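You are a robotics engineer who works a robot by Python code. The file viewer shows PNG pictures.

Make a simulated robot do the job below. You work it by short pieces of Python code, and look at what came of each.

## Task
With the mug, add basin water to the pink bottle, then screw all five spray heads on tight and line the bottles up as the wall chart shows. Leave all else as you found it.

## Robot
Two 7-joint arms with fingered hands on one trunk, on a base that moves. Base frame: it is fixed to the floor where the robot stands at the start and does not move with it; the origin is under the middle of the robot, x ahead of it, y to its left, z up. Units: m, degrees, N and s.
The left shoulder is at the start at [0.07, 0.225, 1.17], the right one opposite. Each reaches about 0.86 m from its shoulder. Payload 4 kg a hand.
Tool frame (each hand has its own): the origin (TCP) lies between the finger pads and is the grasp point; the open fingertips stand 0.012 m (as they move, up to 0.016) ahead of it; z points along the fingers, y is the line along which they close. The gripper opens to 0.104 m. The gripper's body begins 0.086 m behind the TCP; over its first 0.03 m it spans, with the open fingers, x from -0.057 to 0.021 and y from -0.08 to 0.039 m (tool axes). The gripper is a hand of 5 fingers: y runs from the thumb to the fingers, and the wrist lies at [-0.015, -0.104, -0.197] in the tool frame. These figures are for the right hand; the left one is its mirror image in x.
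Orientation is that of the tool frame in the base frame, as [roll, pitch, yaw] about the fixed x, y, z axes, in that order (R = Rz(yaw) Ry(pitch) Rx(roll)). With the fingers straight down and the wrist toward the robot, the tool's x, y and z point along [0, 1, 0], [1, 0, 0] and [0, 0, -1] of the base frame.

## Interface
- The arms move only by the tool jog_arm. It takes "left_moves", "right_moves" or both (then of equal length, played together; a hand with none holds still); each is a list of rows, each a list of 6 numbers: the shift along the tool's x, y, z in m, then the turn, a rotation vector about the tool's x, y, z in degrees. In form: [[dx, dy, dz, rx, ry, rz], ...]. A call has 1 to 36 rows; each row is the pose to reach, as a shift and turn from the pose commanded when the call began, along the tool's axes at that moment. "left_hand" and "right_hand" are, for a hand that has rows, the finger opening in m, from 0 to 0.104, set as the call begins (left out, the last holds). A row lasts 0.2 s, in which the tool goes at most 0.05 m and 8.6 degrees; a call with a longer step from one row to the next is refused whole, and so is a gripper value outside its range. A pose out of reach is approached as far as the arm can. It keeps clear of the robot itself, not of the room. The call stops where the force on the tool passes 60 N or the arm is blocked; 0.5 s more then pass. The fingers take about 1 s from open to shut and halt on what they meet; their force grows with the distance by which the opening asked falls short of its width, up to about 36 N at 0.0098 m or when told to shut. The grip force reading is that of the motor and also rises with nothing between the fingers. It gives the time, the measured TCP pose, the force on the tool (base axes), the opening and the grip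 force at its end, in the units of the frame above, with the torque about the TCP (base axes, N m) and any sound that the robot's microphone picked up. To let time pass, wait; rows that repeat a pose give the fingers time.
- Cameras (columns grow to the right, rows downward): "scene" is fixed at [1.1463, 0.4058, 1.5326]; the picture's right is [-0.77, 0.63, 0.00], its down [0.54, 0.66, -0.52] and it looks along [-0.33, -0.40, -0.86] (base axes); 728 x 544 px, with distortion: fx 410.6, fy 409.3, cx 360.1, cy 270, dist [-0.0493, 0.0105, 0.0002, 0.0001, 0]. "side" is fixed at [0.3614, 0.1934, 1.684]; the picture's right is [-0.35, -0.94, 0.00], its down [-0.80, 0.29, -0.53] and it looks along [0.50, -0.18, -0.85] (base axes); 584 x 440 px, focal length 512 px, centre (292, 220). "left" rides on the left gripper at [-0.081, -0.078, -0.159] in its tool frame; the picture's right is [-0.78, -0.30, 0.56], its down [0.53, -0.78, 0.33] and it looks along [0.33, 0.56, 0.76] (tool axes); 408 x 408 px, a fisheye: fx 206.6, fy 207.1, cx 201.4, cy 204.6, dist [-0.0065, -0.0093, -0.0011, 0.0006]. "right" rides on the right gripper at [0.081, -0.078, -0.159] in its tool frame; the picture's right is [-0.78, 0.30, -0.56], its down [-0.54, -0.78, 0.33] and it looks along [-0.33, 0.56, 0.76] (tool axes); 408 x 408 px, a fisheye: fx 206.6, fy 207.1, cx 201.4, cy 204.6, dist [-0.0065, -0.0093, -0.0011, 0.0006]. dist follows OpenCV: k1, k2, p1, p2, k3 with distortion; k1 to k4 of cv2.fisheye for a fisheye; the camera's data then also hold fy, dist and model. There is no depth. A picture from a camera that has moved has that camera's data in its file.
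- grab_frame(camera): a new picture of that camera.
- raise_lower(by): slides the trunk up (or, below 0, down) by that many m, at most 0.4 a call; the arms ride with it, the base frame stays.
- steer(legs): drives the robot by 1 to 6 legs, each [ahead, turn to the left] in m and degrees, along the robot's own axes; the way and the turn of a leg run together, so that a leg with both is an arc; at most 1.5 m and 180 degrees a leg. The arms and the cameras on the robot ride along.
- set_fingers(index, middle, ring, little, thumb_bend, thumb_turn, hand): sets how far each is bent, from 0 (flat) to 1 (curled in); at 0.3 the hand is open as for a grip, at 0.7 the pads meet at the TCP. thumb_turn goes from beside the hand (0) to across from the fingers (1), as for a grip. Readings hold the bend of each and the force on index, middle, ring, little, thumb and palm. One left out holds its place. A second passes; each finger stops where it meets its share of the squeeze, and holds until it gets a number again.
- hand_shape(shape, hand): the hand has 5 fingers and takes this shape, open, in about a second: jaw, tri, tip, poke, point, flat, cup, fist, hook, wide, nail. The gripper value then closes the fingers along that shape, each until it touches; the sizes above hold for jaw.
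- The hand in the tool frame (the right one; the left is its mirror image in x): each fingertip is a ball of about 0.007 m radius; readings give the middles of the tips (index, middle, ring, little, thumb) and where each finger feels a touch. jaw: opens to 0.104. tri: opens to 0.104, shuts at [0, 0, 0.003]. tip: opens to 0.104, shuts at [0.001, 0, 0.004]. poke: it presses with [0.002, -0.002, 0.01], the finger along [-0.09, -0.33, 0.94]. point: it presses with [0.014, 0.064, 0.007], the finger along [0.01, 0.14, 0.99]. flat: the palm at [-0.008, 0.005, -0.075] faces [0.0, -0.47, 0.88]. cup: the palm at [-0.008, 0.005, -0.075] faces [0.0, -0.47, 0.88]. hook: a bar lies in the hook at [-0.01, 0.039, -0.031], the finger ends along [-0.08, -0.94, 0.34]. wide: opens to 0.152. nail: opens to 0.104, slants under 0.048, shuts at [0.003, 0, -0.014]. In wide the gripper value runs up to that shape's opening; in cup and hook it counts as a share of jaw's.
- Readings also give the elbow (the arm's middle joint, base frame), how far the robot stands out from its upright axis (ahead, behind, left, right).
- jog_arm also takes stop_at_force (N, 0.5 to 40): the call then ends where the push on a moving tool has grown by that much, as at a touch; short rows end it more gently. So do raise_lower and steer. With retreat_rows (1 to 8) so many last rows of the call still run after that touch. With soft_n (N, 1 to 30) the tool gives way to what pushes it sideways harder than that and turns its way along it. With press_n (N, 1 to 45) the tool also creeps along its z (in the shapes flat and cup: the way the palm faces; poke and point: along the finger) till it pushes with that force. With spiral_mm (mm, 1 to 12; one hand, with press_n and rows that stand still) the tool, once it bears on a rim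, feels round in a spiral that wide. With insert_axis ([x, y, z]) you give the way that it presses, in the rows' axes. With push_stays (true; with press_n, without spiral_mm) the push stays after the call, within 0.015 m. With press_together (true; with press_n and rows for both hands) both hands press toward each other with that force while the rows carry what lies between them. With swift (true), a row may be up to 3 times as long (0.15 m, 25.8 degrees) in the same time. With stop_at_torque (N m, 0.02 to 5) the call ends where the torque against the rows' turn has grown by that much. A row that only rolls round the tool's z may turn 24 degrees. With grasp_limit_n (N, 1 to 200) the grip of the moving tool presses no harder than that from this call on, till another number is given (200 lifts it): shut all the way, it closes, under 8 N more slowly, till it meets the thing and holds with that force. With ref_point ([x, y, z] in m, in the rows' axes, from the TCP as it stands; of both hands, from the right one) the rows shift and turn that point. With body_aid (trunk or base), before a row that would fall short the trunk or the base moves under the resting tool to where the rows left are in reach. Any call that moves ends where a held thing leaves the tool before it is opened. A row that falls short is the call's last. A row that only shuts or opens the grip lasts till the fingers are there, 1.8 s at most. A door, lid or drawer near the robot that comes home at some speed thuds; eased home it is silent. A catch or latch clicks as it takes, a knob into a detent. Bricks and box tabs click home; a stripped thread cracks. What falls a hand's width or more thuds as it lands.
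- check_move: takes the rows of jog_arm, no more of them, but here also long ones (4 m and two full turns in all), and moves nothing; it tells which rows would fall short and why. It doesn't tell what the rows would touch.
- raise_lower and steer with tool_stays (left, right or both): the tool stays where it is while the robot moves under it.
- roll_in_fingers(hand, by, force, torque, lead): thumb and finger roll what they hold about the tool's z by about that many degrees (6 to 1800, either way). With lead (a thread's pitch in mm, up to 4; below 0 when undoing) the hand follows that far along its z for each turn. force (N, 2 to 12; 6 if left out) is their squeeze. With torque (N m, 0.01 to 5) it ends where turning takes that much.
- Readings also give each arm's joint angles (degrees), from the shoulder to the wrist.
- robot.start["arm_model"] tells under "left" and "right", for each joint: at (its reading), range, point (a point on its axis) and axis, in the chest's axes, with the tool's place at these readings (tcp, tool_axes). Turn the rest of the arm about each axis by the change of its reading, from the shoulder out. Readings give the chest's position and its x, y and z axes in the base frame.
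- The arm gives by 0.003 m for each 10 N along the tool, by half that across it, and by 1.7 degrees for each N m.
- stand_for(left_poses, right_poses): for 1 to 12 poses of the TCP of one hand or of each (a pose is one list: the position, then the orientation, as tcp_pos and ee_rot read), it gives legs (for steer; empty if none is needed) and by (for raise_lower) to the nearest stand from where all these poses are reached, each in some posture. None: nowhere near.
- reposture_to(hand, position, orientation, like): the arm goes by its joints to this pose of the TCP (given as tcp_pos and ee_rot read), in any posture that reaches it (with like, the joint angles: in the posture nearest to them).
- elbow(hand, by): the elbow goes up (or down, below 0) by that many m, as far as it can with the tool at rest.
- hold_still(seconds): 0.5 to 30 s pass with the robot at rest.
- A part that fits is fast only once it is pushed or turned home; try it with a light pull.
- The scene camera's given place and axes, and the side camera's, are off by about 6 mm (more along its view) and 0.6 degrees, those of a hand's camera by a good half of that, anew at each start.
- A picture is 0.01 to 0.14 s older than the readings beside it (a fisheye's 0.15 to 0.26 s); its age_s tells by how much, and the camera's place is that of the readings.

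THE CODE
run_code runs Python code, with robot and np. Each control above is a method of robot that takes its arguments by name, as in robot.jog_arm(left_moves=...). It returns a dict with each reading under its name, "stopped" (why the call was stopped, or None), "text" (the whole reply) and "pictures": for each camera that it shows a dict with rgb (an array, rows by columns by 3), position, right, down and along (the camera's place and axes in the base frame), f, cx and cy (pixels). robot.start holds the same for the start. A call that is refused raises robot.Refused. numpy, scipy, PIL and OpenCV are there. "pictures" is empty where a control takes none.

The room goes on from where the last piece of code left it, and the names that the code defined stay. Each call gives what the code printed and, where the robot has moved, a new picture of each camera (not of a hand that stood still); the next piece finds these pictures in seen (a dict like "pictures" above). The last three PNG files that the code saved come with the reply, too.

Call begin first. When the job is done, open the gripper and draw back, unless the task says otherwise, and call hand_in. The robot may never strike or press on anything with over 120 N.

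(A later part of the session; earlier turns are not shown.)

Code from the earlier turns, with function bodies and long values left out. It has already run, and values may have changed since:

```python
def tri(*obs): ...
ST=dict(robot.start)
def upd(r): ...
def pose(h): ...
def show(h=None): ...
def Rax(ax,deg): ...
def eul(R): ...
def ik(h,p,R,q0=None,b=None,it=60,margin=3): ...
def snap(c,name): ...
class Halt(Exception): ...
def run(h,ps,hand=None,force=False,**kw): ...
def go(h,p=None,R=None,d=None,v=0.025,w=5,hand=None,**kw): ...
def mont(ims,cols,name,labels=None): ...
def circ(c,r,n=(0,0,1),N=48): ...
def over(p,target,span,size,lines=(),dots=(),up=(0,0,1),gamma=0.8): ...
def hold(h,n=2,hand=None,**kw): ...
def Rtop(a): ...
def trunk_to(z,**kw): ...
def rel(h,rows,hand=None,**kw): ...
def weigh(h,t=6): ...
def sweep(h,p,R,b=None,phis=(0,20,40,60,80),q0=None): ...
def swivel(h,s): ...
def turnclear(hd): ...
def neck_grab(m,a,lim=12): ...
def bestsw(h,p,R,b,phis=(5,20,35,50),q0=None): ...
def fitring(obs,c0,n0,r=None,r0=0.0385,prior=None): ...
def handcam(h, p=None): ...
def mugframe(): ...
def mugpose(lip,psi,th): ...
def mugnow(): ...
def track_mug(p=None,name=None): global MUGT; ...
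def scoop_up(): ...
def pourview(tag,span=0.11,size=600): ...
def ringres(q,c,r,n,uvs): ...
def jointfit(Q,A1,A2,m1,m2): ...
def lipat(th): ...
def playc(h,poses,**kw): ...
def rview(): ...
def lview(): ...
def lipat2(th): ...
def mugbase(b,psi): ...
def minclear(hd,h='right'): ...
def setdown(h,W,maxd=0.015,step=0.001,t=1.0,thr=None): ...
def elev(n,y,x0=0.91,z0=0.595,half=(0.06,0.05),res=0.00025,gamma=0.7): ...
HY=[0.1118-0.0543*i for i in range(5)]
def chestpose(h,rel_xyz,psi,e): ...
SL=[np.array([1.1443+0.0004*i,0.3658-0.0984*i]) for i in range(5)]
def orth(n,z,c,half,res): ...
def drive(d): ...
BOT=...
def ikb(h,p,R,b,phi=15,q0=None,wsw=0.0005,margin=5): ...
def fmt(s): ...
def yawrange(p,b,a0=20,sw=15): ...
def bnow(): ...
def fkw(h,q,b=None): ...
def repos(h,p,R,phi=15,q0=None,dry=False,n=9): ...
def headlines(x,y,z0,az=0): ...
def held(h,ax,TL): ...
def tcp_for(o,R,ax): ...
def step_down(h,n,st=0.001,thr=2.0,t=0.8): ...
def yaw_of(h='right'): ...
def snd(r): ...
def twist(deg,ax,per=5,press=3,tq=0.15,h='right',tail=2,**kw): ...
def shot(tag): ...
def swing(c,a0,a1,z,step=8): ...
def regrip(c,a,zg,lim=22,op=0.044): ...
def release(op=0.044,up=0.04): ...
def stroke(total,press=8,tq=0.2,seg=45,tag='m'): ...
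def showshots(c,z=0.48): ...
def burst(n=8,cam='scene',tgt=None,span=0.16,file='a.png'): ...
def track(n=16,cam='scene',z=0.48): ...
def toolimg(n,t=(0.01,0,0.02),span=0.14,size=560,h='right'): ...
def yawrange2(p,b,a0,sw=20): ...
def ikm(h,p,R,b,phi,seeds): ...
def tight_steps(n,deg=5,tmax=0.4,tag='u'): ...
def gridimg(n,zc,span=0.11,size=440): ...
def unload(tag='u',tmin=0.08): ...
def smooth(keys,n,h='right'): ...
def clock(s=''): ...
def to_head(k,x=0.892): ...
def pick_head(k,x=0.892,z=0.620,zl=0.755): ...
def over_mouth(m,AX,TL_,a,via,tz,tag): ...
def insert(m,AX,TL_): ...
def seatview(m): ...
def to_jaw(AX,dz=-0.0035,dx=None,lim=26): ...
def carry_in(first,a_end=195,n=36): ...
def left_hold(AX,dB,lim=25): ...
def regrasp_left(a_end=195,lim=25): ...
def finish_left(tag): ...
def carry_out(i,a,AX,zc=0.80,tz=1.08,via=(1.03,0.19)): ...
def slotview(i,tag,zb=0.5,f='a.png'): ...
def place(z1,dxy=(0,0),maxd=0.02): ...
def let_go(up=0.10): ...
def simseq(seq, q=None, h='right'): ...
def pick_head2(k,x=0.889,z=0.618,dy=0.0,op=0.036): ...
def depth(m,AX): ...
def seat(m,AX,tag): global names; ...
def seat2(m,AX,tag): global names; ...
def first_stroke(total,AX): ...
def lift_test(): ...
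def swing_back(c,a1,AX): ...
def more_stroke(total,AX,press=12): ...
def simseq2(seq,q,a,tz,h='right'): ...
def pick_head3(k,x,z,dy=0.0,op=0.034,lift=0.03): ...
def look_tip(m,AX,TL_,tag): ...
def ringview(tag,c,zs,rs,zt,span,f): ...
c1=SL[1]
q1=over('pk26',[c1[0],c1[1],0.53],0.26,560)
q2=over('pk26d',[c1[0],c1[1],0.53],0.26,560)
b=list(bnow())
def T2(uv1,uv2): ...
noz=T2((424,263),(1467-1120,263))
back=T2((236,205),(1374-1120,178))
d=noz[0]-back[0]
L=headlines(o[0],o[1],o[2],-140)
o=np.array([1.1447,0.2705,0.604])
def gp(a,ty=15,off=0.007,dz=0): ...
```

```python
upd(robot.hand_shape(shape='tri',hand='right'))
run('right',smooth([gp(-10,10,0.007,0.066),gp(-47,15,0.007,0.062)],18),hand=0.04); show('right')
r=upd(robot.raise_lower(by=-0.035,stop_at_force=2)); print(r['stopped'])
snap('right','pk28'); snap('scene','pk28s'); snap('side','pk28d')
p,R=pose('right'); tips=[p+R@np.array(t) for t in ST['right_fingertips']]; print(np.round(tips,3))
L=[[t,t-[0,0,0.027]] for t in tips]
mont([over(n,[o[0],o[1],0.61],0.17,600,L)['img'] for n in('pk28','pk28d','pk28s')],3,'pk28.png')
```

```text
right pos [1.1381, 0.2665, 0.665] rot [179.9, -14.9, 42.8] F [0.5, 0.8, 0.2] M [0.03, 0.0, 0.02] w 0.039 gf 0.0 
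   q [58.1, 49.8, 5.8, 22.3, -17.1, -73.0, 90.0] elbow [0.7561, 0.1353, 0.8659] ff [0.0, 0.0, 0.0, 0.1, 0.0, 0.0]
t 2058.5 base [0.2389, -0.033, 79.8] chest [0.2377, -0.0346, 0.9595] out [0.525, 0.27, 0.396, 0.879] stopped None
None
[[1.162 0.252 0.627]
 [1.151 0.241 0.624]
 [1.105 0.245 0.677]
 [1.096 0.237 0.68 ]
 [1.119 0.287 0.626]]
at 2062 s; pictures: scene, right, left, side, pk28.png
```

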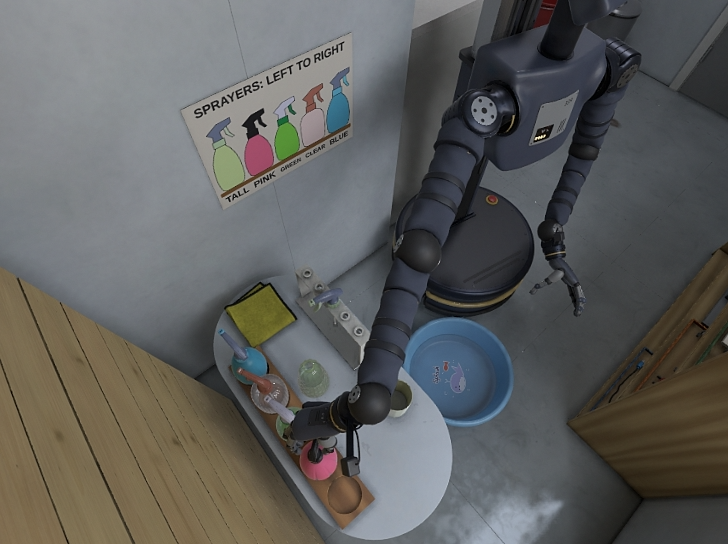

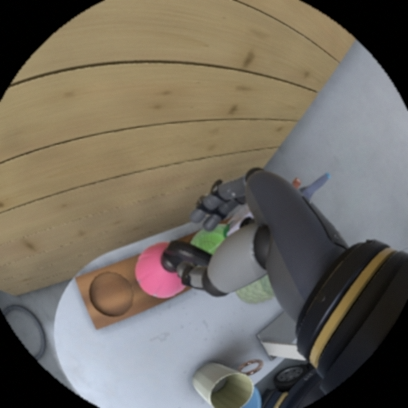

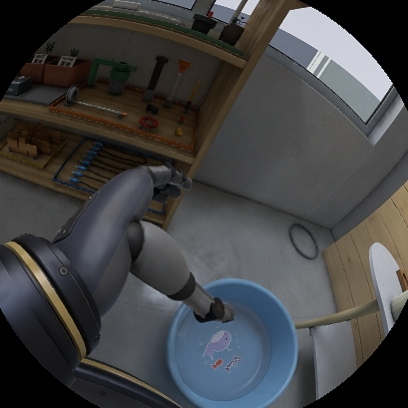

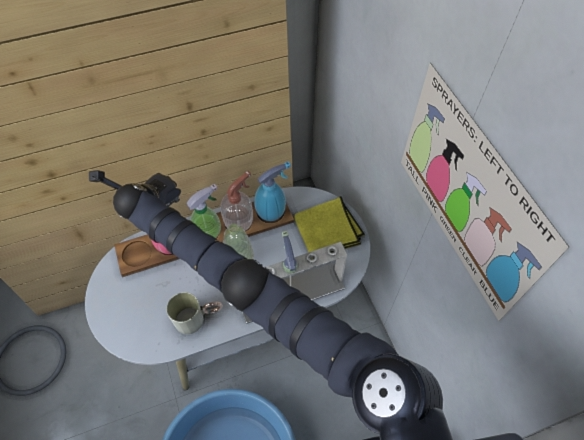

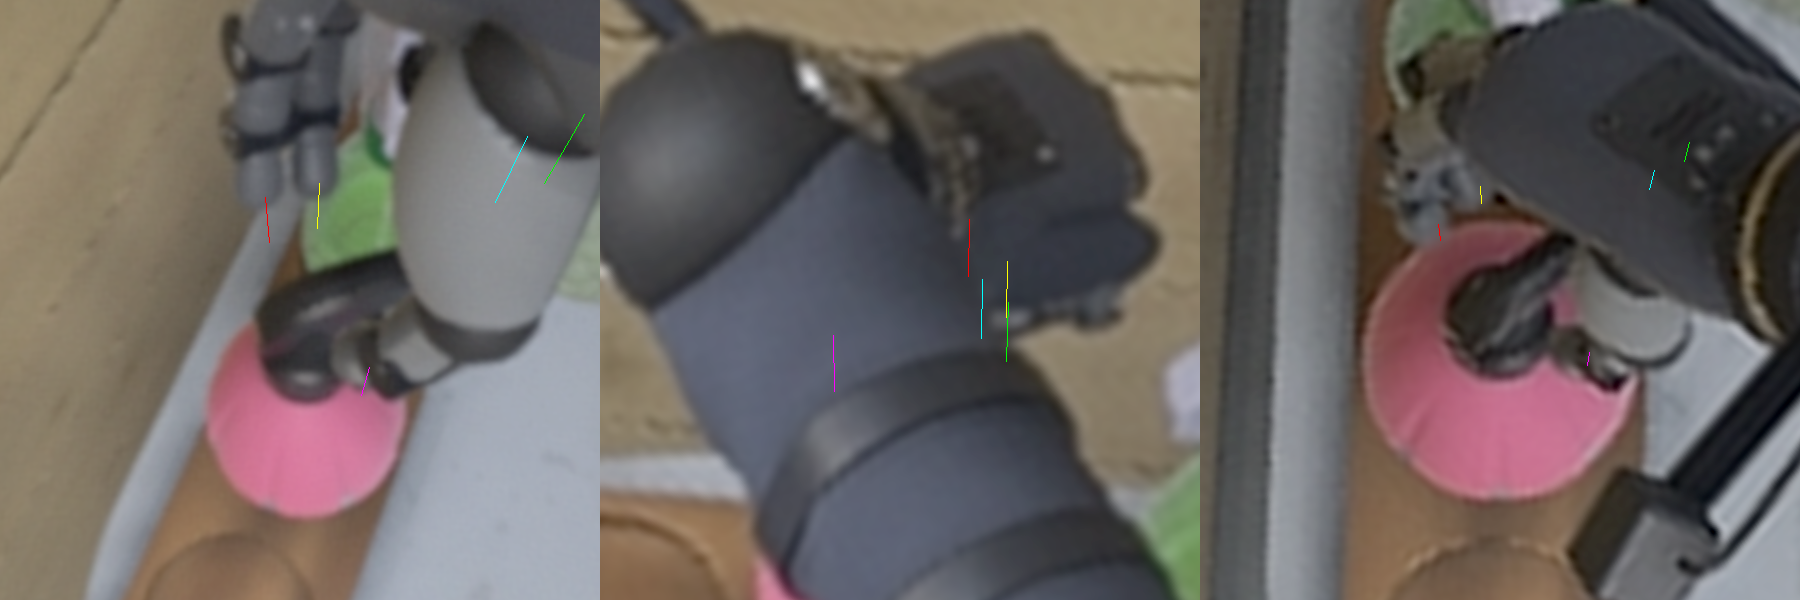

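```python
r=upd(robot.raise_lower(by=-(pose('right')[0][2]-0.604),stop_at_force=2)); print(r['stopped'],ST['right_tcp_pos'])
if r['stopped']: raise Halt('touch')
hold('right',4,0.0,grasp_limit_n=3); r=hold('right',2,0.0,grasp_limit_n=10); print(ST['right_gripper_width'],ST['right_finger forces'],ST['right_touch'],r['right_mean force'])
names=[]; shot('pk29')
if not 0.003<ST['right_gripper_width']<0.02: raise Halt('width')
p0,R0=pose('right'); ps=[]
for i in range(1,17):
    Z=Rax('z',60*i/16); ps.append((o+Z@(p0-o)+[0,-0.002*i/16,0],Z@R0))
run('right',ps); print(weigh('right',0.5),ST['right_gripper_width'],ST['right_finger forces']); shot('pk30')
L=[circ([c1[0],c1[1],0.425],0.041),circ([c1[0],c1[1],0.476],0.043)]
mont([over(n+s,[c1[0],c1[1],0.54],0.22,500,L)['img'] for n in names for s in('','d','s')],3,'pk30.png')
```

```text
None [1.1393, 0.2648, 0.6058]
0.0086 [5.3, 4.3, 0.0, 0.0, 8.9, 0.0] [[0.0091, 0.0055, 0.0033], [-0.0086, 0.0032, 0.0037], None, None, [0.0005, -0.0091, 0.0023]] [0.83, -0.59, 1.62]
[ 0.09 -0.66  0.15] 0.0079 [5.9, 4.3, 0.0, 0.0, 9.9, 0.1]
at 2075 s; pictures: scene, right, left, side, pk30.png
```

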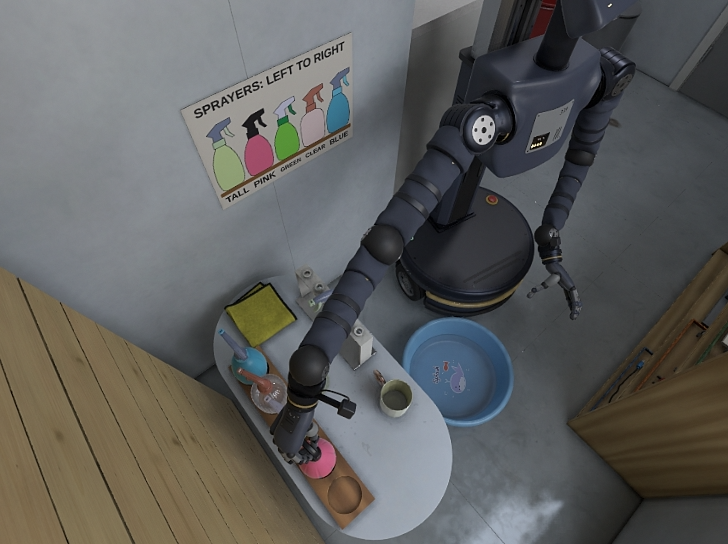

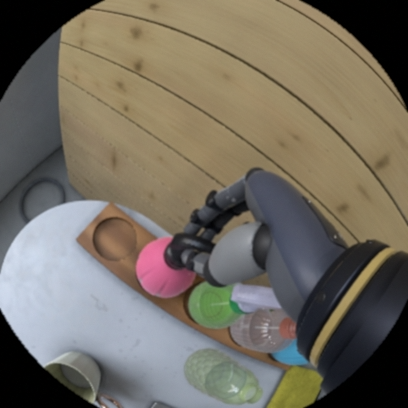

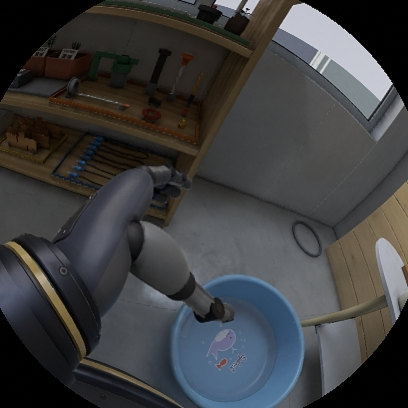

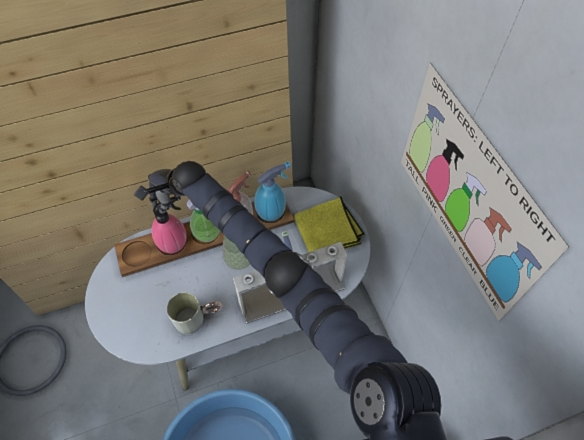

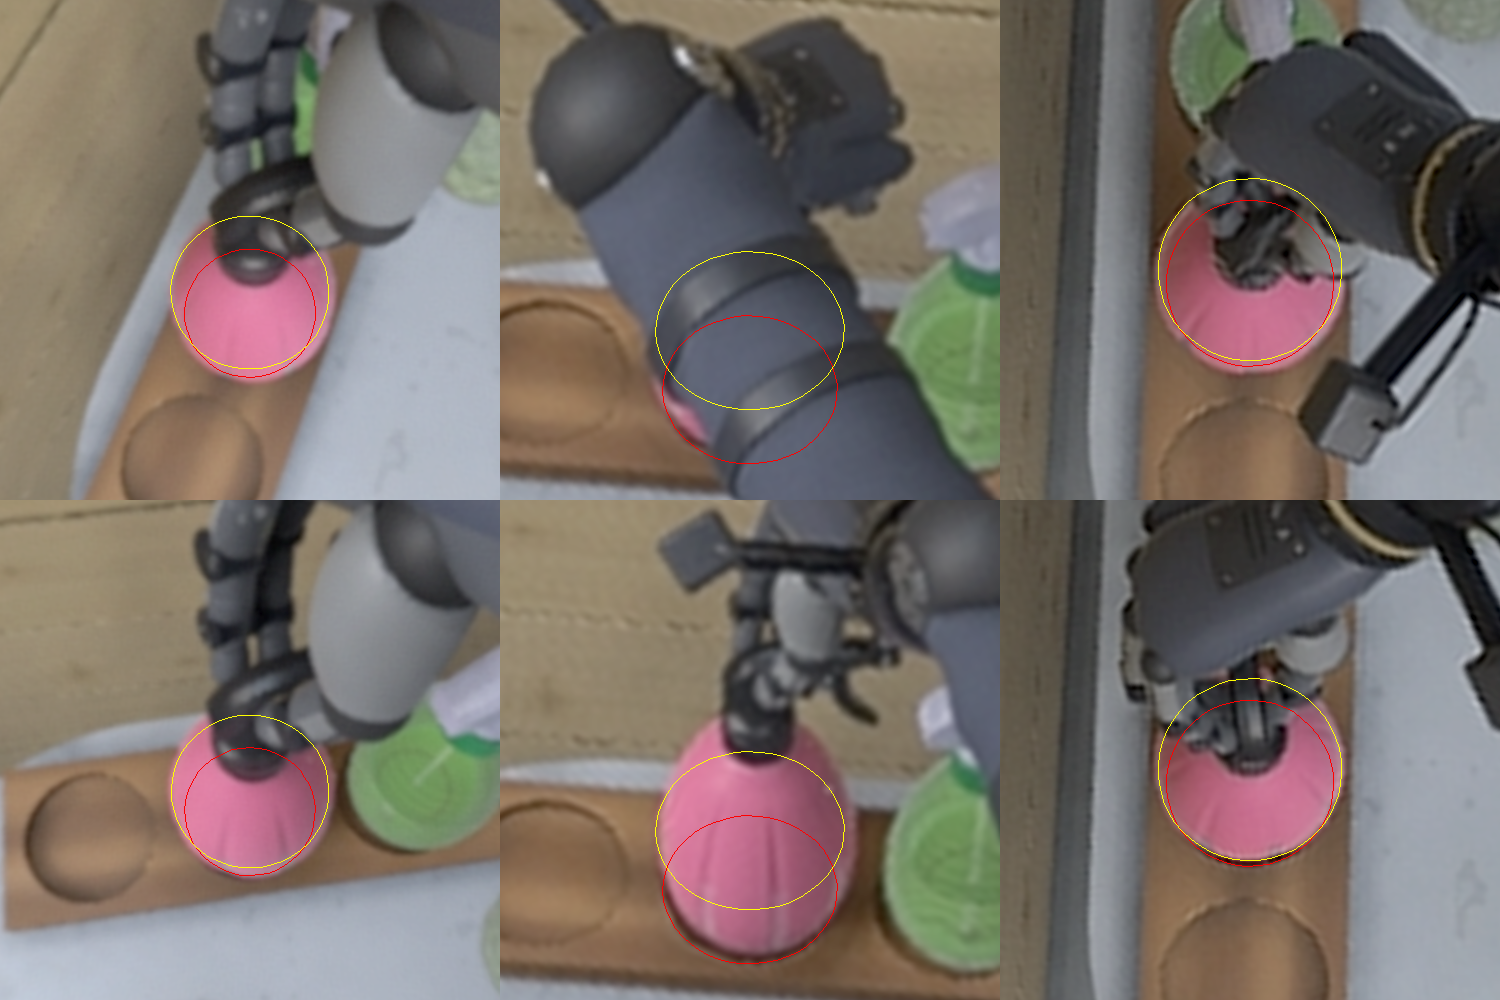

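```python
hold('right',2,0.0,grasp_limit_n=4); hold('right',4,0.04); print(weigh('right',0.5),ST['right_finger forces'])
r=upd(robot.raise_lower(by=0.03,stop_at_force=2.5)); print(r['stopped'])
if r['stopped']: raise Halt('touch')
trunk_to(1.05)
run('right',smooth([([1.02,0.20,0.77],Rtop(30))],10))
trunk_to(1.19); show('right')
slotview(1,'pk31',zb=0.476,f='pk31.png'); clock()
```

```text
[-0.31  0.19  0.26] [0.1, 0.0, 0.0, 0.0, 0.0, 0.1]
None
right pos [1.0204, 0.1981, 0.9108] rot [179.6, 0.1, 119.9] F [-0.8, 0.0, -0.4] M [0.02, 0.0, 0.02] w 0.0404 gf 0.1 
   q [-8.3, 50.4, 46.0, 87.2, 33.9, -78.6, 15.4] elbow [0.7294, -0.0674, 0.9939] ff [0.0, 0.1, 0.1, 0.0, 0.1, 0.0]
t 2091.4 base [0.2389, -0.033, 79.8] chest [0.2379, -0.0346, 1.1912] out [0.492, 0.27, 0.396, 0.788] stopped None
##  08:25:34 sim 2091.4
at 2092 s; pictures: scene, right, left, side, pk31.png
```

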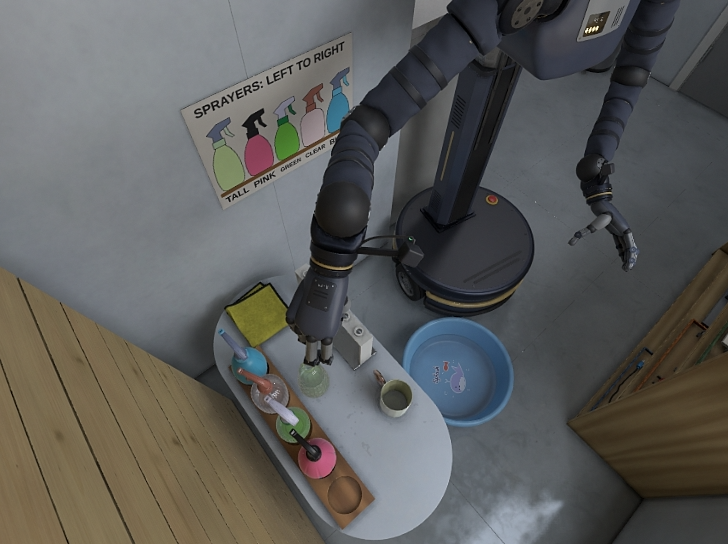

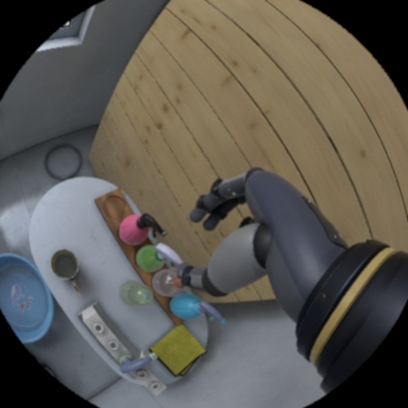

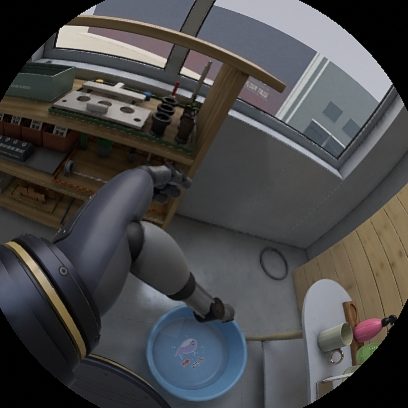

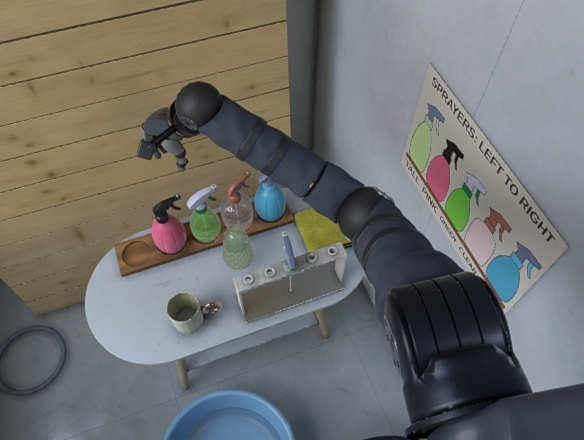

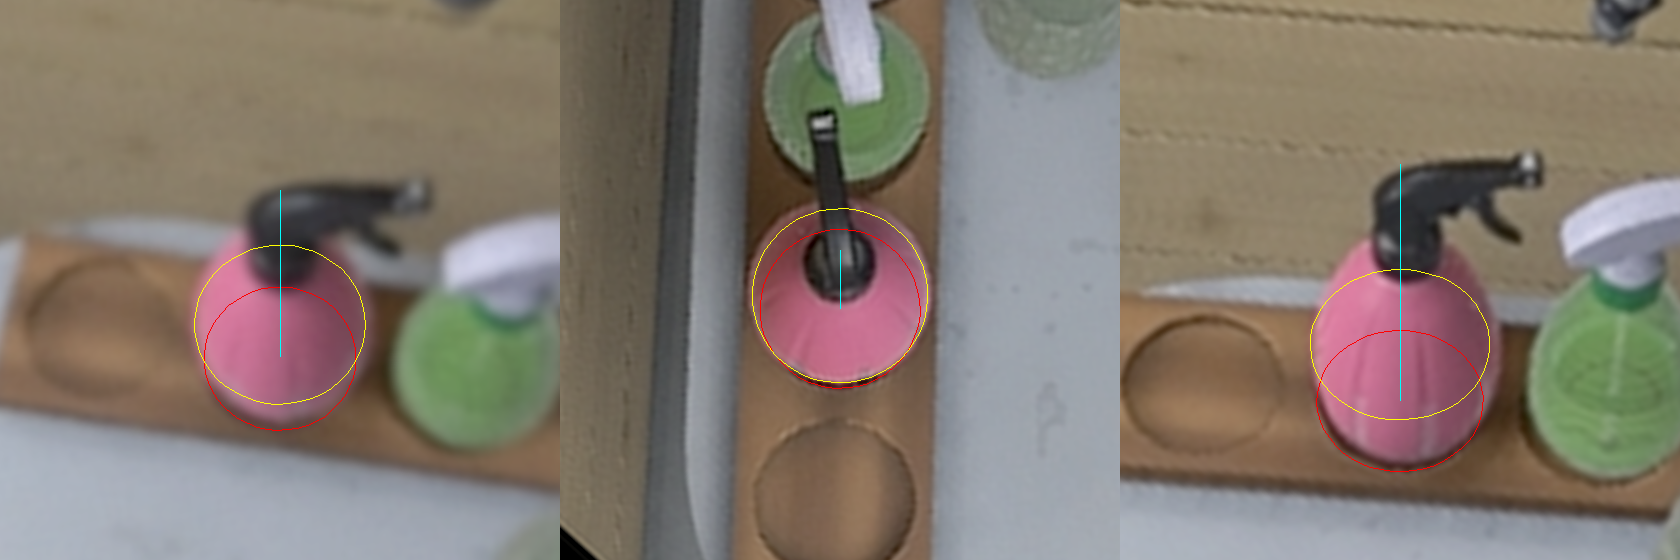

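```python
run('right',smooth([([0.95,0.10,0.82],Rtop(60))],10)); show('right')
to_head(2,0.889); show('right')
snap('right','tl1'); snap('scene','tl1s'); snap('side','tl1d')
L=headlines(0.889,HY[2],0.572,0)
mont([over(n,[0.90,HY[2],0.61],0.17,560,L)['img'] for n in('tl1','tl1d','tl1s')],3,'tl1.png')
```

```text
right pos [0.9486, 0.1002, 0.8215] rot [179.9, 0.0, 150.3] F [0.4, -0.7, -0.3] M [0.01, 0.01, 0.02] w 0.0404 gf 0.1 
   q [-28.0, 34.2, 61.9, 92.8, 58.7, -71.4, -27.5] elbow [0.647, -0.1548, 0.957] ff [0.1, 0.1, 0.0, 0.1, 0.1, 0.0]
t 2097.4 base [0.2389, -0.033, 79.8] chest [0.2375, -0.035, 1.1913] out [0.492, 0.27, 0.396, 0.742] stopped None
err 0.0000 q [-11, 21, 84, 80, 51, -99, -86] sw 15 el [0.6, -0.08, 0.9] wall 0.24 min z 0.730 elbow wall 0.17
right pos [0.8895, 0.0029, 0.6566] rot [-179.6, -0.1, -179.9] F [-0.6, 0.4, 0.0] M [0.02, 0.01, 0.0] w 0.035 gf 0.1 
   q [-10.9, 21.0, 80.7, 66.7, 50.7, -88.1, -94.4] elbow [0.596, -0.0811, 0.8953] ff [0.0, 0.1, 0.1, 0.1, 0.0, 0.1]
t 2100.9 base [0.2389, -0.033, 79.8] chest [0.2387, -0.0353, 1.1922] out [0.492, 0.27, 0.396, 0.71] stopped None
at 2101 s; pictures: scene, right, side, tl1.png
```

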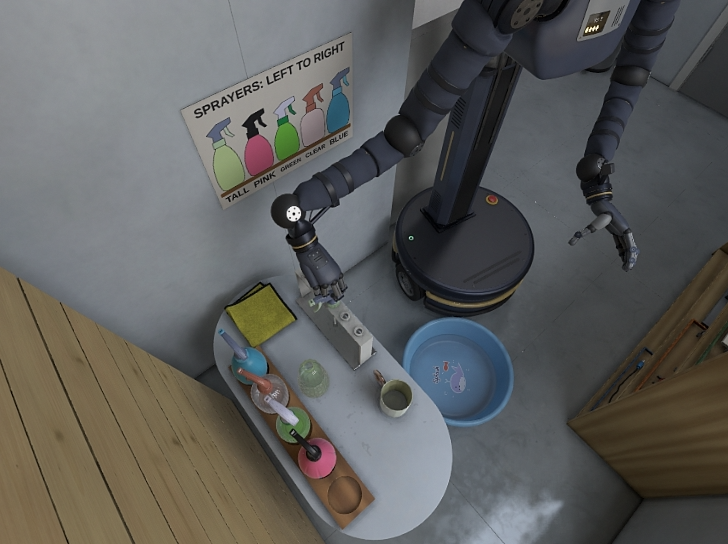

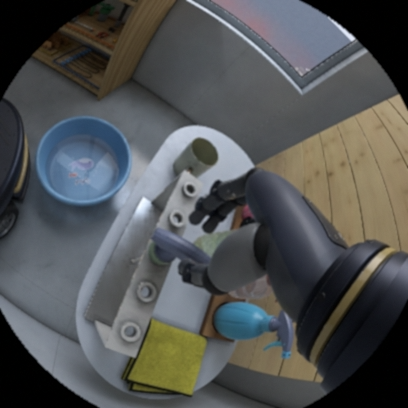

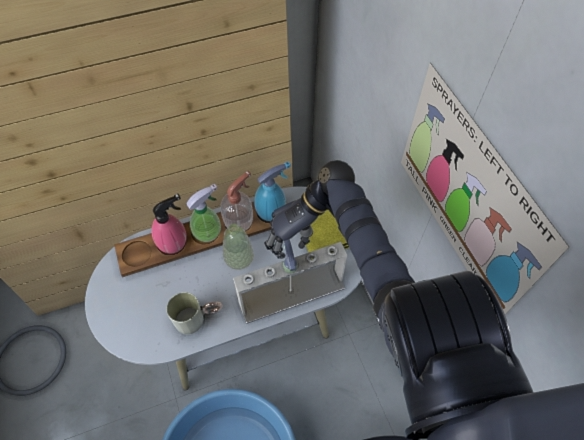

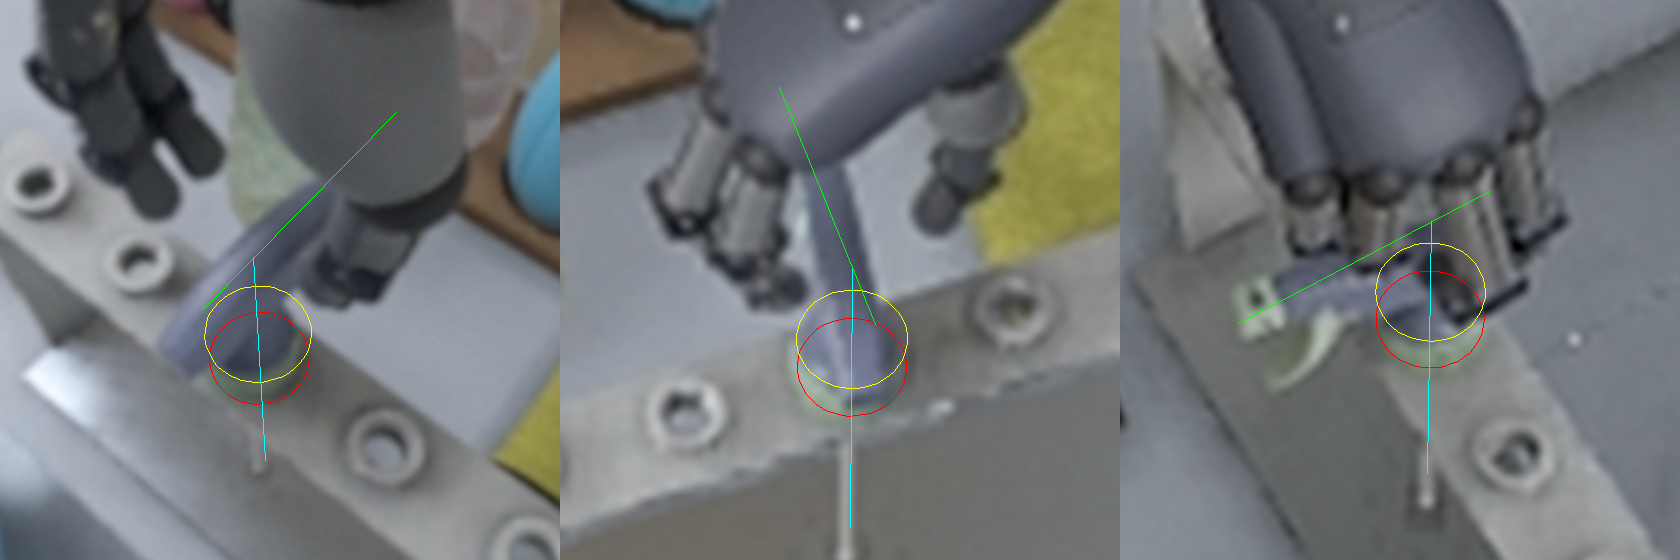

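```python
L=headlines(0.888,HY[2]+0.001,0.572,-11); L[3]=[np.array(x)-[0,0,0.006] for x in L[3]]
mont([over(n,[0.90,HY[2],0.60],0.17,560,L)['img'] for n in('tl1','tl1d','tl1s','pk31','pk31d','pk16s')],3,'tl2.png')
```

```text
at 2101 s; pictures: tl2.png
```

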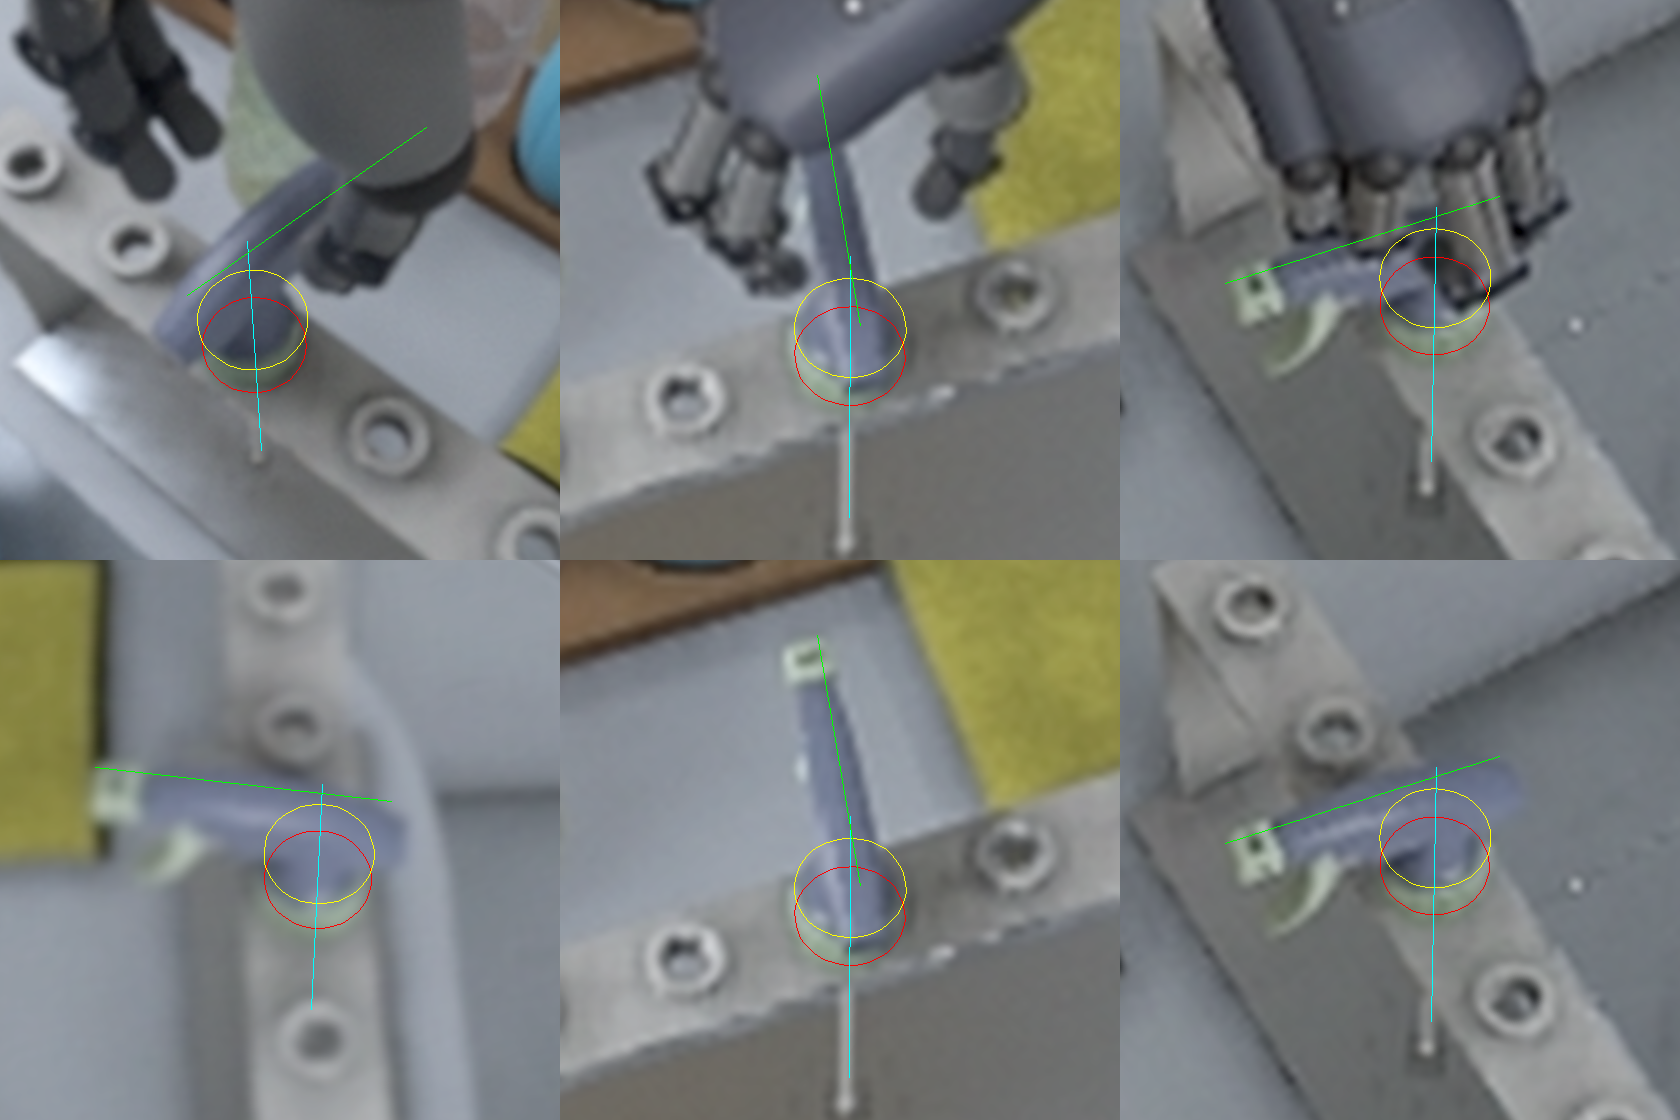

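```python
qa=over('pk31d',[0.90,HY[2],0.60],0.17,560); qb=over('pk16s',[0.90,HY[2],0.60],0.17,560); print(tri((qa,(285,548)),(qb,(307,491))))
hx=np.array([0.889,0.0045,0.572])
go('right',[hx[0],hx[1],0.655],Rtop(81),v=0.005,hand=0.036)
r=go('right',[hx[0],hx[1],0.618],Rtop(81),v=0.005,stop_at_force=2.5)
if r['stopped']: show('right'); raise Halt('touch')
hold('right',4,0.0,grasp_limit_n=4); r=hold('right',2,0.0,grasp_limit_n=12)
p0,R0=pose('right'); print('grip',p0,ST['right_gripper_width'],ST['right_finger forces'],r.get('right_touch'))
if not 0.004<ST['right_gripper_width']<0.024: raise Halt('width')
tc=r['right_touch']; AX=R0.T@(hx-p0); print(AX); AX[1]=(tc[4][1]+(tc[0][1]+tc[1][1])/2)/2; print(AX)
r=rel('right',[[0,0,-0.06*(i+1)/12,0,0,0] for i in range(12)],stop_at_force=2.5)
if r['stopped']: show('right'); raise Halt('caught')
show('right')
snap('right','tl3'); snap('scene','tl3s'); snap('side','tl3d'); L,o_,tip=held('right',AX,0.147)
mont([over(n,o_-[0,0,0.03],0.24,560,L)['img'] for n in('tl3','tl3d','tl3s')],3,'tl3.png')
```

```text
(array([0.889 , 0.0045, 0.4265]), [0.001, 0.001])
grip [0.8902 0.0037 0.6184] 0.0091 [5.7, 6.3, 0.0, 0.0, 11.9, 0.0] [[0.0089, 0.006, 0.004], [-0.0084, 0.0062, 0.0045], None, None, [0.0006, -0.0102, 0.0029]]
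[0.0015 0.0006 0.0464]
[ 0.0015 -0.0021  0.0464]
right pos [0.887, 0.0048, 0.6791] rot [180.0, 0.2, 171.0] F [0.1, 0.4, -0.7] M [-0.01, -0.03, 0.0] w 0.0087 gf 12.2 
   q [-10.5, 17.1, 83.3, 75.9, 49.2, -87.6, -84.5] elbow [0.5754, -0.0804, 0.8874] ff [5.8, 6.5, 0.0, 0.1, 12.3, 0.1]
t 2113.1 base [0.2389, -0.033, 79.8] chest [0.2387, -0.0352, 1.1919] out [0.492, 0.27, 0.396, 0.695] stopped None
at 2113 s; pictures: scene, right, side, tl3.png
```

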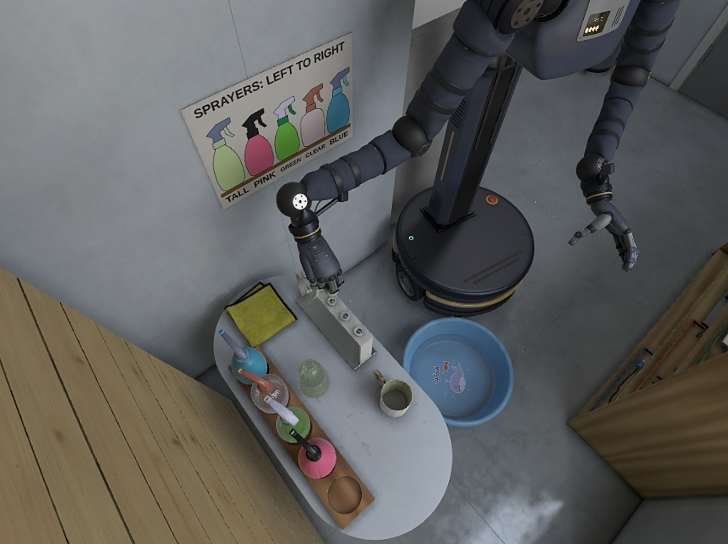

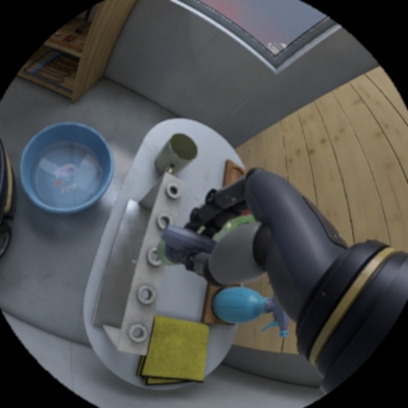

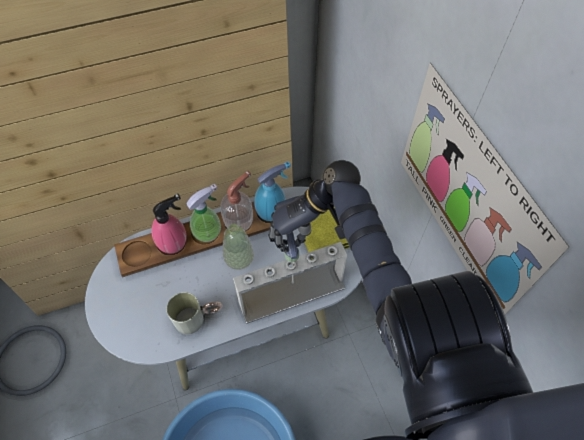

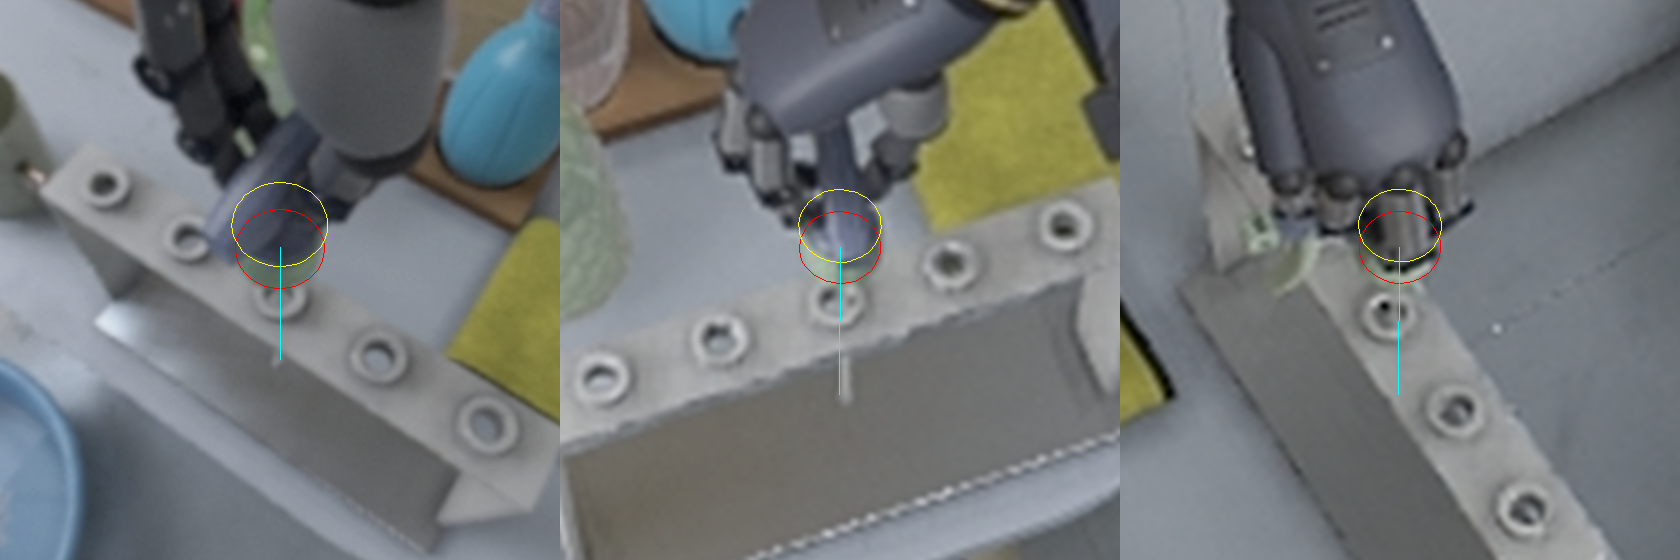

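```python
go('right',d=[0.0035,0.001,0],v=0.002)
r=upd(robot.raise_lower(by=0.115,stop_at_force=2.5)); print(r['stopped']); show('right')
snap('right','tl4'); snap('scene','tl4s'); snap('side','tl4d'); L,o_,tip=held('right',AX,0.146); print(tip)
mont([over(n,o_-[0,0,0.08],0.24,560,L)['img'] for n in('tl4','tl4d','tl4s')],3,'tl4.png')
m=BOT['tall']
print(yawrange(m+[0,0,0.04],[0.238,-0.034,79.8,0.98],20)); print(yawrange(m+[0,0,0.04],[0.238,-0.034,79.8,1.02],20))
```

```text
off by 0.0041 m 0.0 deg
None
right pos [0.8934, 0.0044, 0.7931] rot [180.0, 0.2, 171.0] F [-0.7, 0.1, 0.1] M [0.03, 0.01, 0.01] w 0.0089 gf 12.0 
   q [-10.1, 18.0, 83.4, 75.1, 48.9, -87.9, -84.5] elbow [0.5815, -0.0784, 1.0033] ff [6.0, 6.1, 0.0, 0.0, 11.9, 0.1]
t 2125.2 base [0.2389, -0.033, 79.8] chest [0.2374, -0.035, 1.3036] out [0.492, 0.27, 0.397, 0.7] stopped None
[0.8923 0.0025 0.6007]
[(110, [15, 66, 43, 20, 64, -93, -105], 0.31), (-105, [53, 50, 53, 18, -52, -103, 120], 0.43)]
[(100, [8, 60, 50, 26, 64, -86, -97], 0.3), (-95, [45, 44, 57, 25, -54, -97, 111], 0.44)]
at 2125 s; pictures: scene, right, left, side, tl4.png
```

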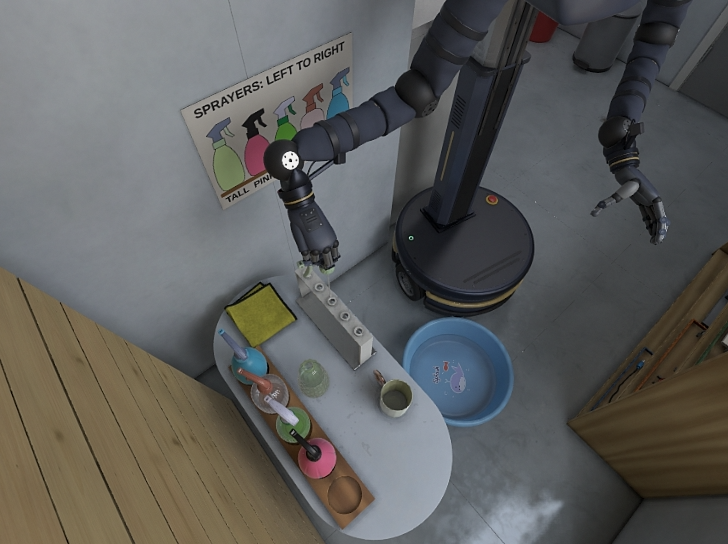

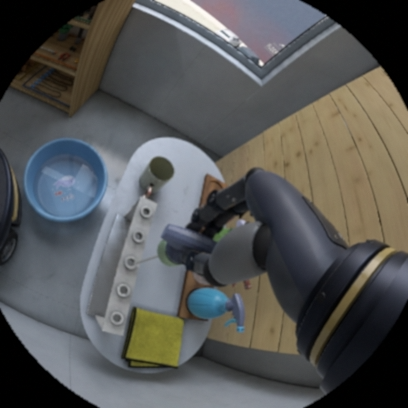

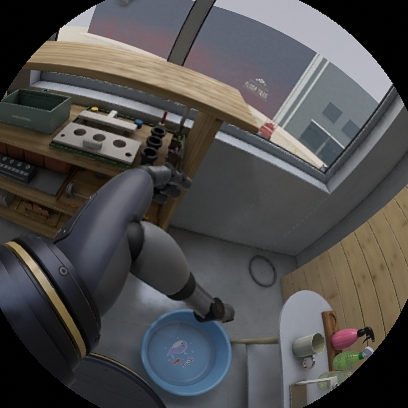

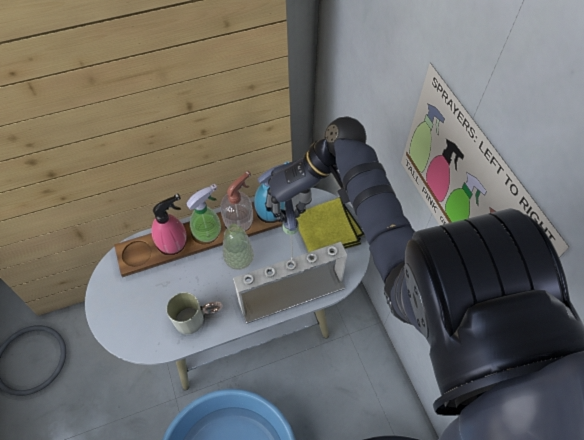

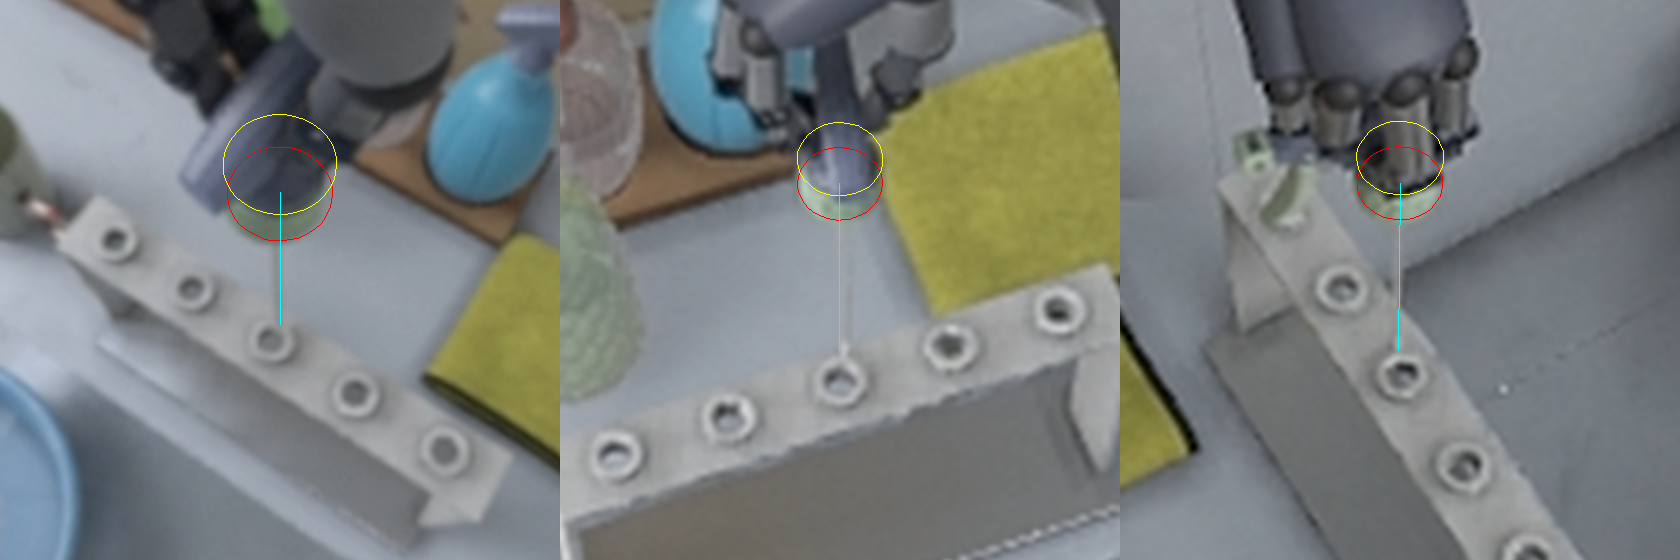

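```python
q=np.array(ST['right_joint angles']); b=list(bnow())
for p,a,tz in [([0.96,0.06,0.793],85,1.30),([0.96,0.06,0.793],85,1.25),([1.0,0.085,0.793],88,1.25),([1.0,0.085,0.793],88,1.20),([1.04,0.105,0.79],92,1.20),([1.04,0.105,0.79],92,1.17),([1.04,0.105,0.786],100,1.17)]:
    bb=list(b); bb[-1]=tz; s=ik('right',p,Rtop(a),q,bb); q=s['q']; print(p,a,tz,'err %.4f'%s['err'],np.round(q),np.round(s['elbow'],2))
```

```text
[0.96, 0.06, 0.793] 85 1.3 err 0.0000 [ -3.  32.  76.  56.  47. -83. -88.] [ 0.66 -0.05  1.03]
[0.96, 0.06, 0.793] 85 1.25 err 0.0001 [ -4.  32.  77.  66.  47. -90. -81.] [ 0.66 -0.05  0.98]
[1.0, 0.085, 0.793] 88 1.25 err 0.0000 [  2.  41.  72.  49.  47. -86. -86.] [ 0.7  -0.03  1.01]
[1.0, 0.085, 0.793] 88 1.2 err 0.0001 [  1.  41.  73.  58.  47. -93. -80.] [ 0.7  -0.04  0.97]
[1.04, 0.105, 0.79] 92 1.2 err 0.0001 [ 10.  54.  65.  33.  47. -86. -90.] [ 0.75 -0.02  1.02]
[1.04, 0.105, 0.79] 92 1.17 err 0.0001 [  9.  53.  66.  40.  48. -91. -86.] [ 0.75 -0.02  0.99]
[1.04, 0.105, 0.786] 100 1.17 err 0.0000 [ 13.  58.  61.  29.  49. -91. -96.] [ 0.76 -0.01  1.02]
at 2125 s; pictures: none, as the robot has not moved
```

```python
run('right',smooth([([0.97,0.065,0.795],Rtop(85))],8))
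trunk_to(1.22,tool_stays='right')
R=Rtop(92); tg=tcp_for(m+[0,0,0.146+0.018],R,AX); print(tg)
run('right',smooth([(tg,R)],8))
trunk_to(1.165,tool_stays='right')
R=Rtop(100); tg=tcp_for(m+[0,0,0.146+0.012],R,AX)
run('right',smooth([(tg,R)],5)); show('right'); print(depth(m,AX))
look_tip(m,AX,0.146,'tl5')
```

```text
[1.0393 0.1064 0.7885]
right pos [1.0372, 0.1071, 0.7825] rot [179.7, 0.0, -170.1] F [0.3, -0.5, -0.9] M [0.01, 0.02, -0.02] w 0.009 gf 12.7 
   q [11.9, 56.8, 62.8, 32.1, 48.0, -92.5, -95.1] elbow [0.761, -0.0118, 1.0033] ff [5.9, 6.3, 0.1, 0.0, 12.3, 0.0]
t 2137.6 base [0.2389, -0.033, 79.8] chest [0.2386, -0.0355, 1.1652] out [0.492, 0.27, 0.396, 0.862] stopped None
0.15800949985164936
at 2138 s; pictures: scene, right, left, side, tl5.png
```

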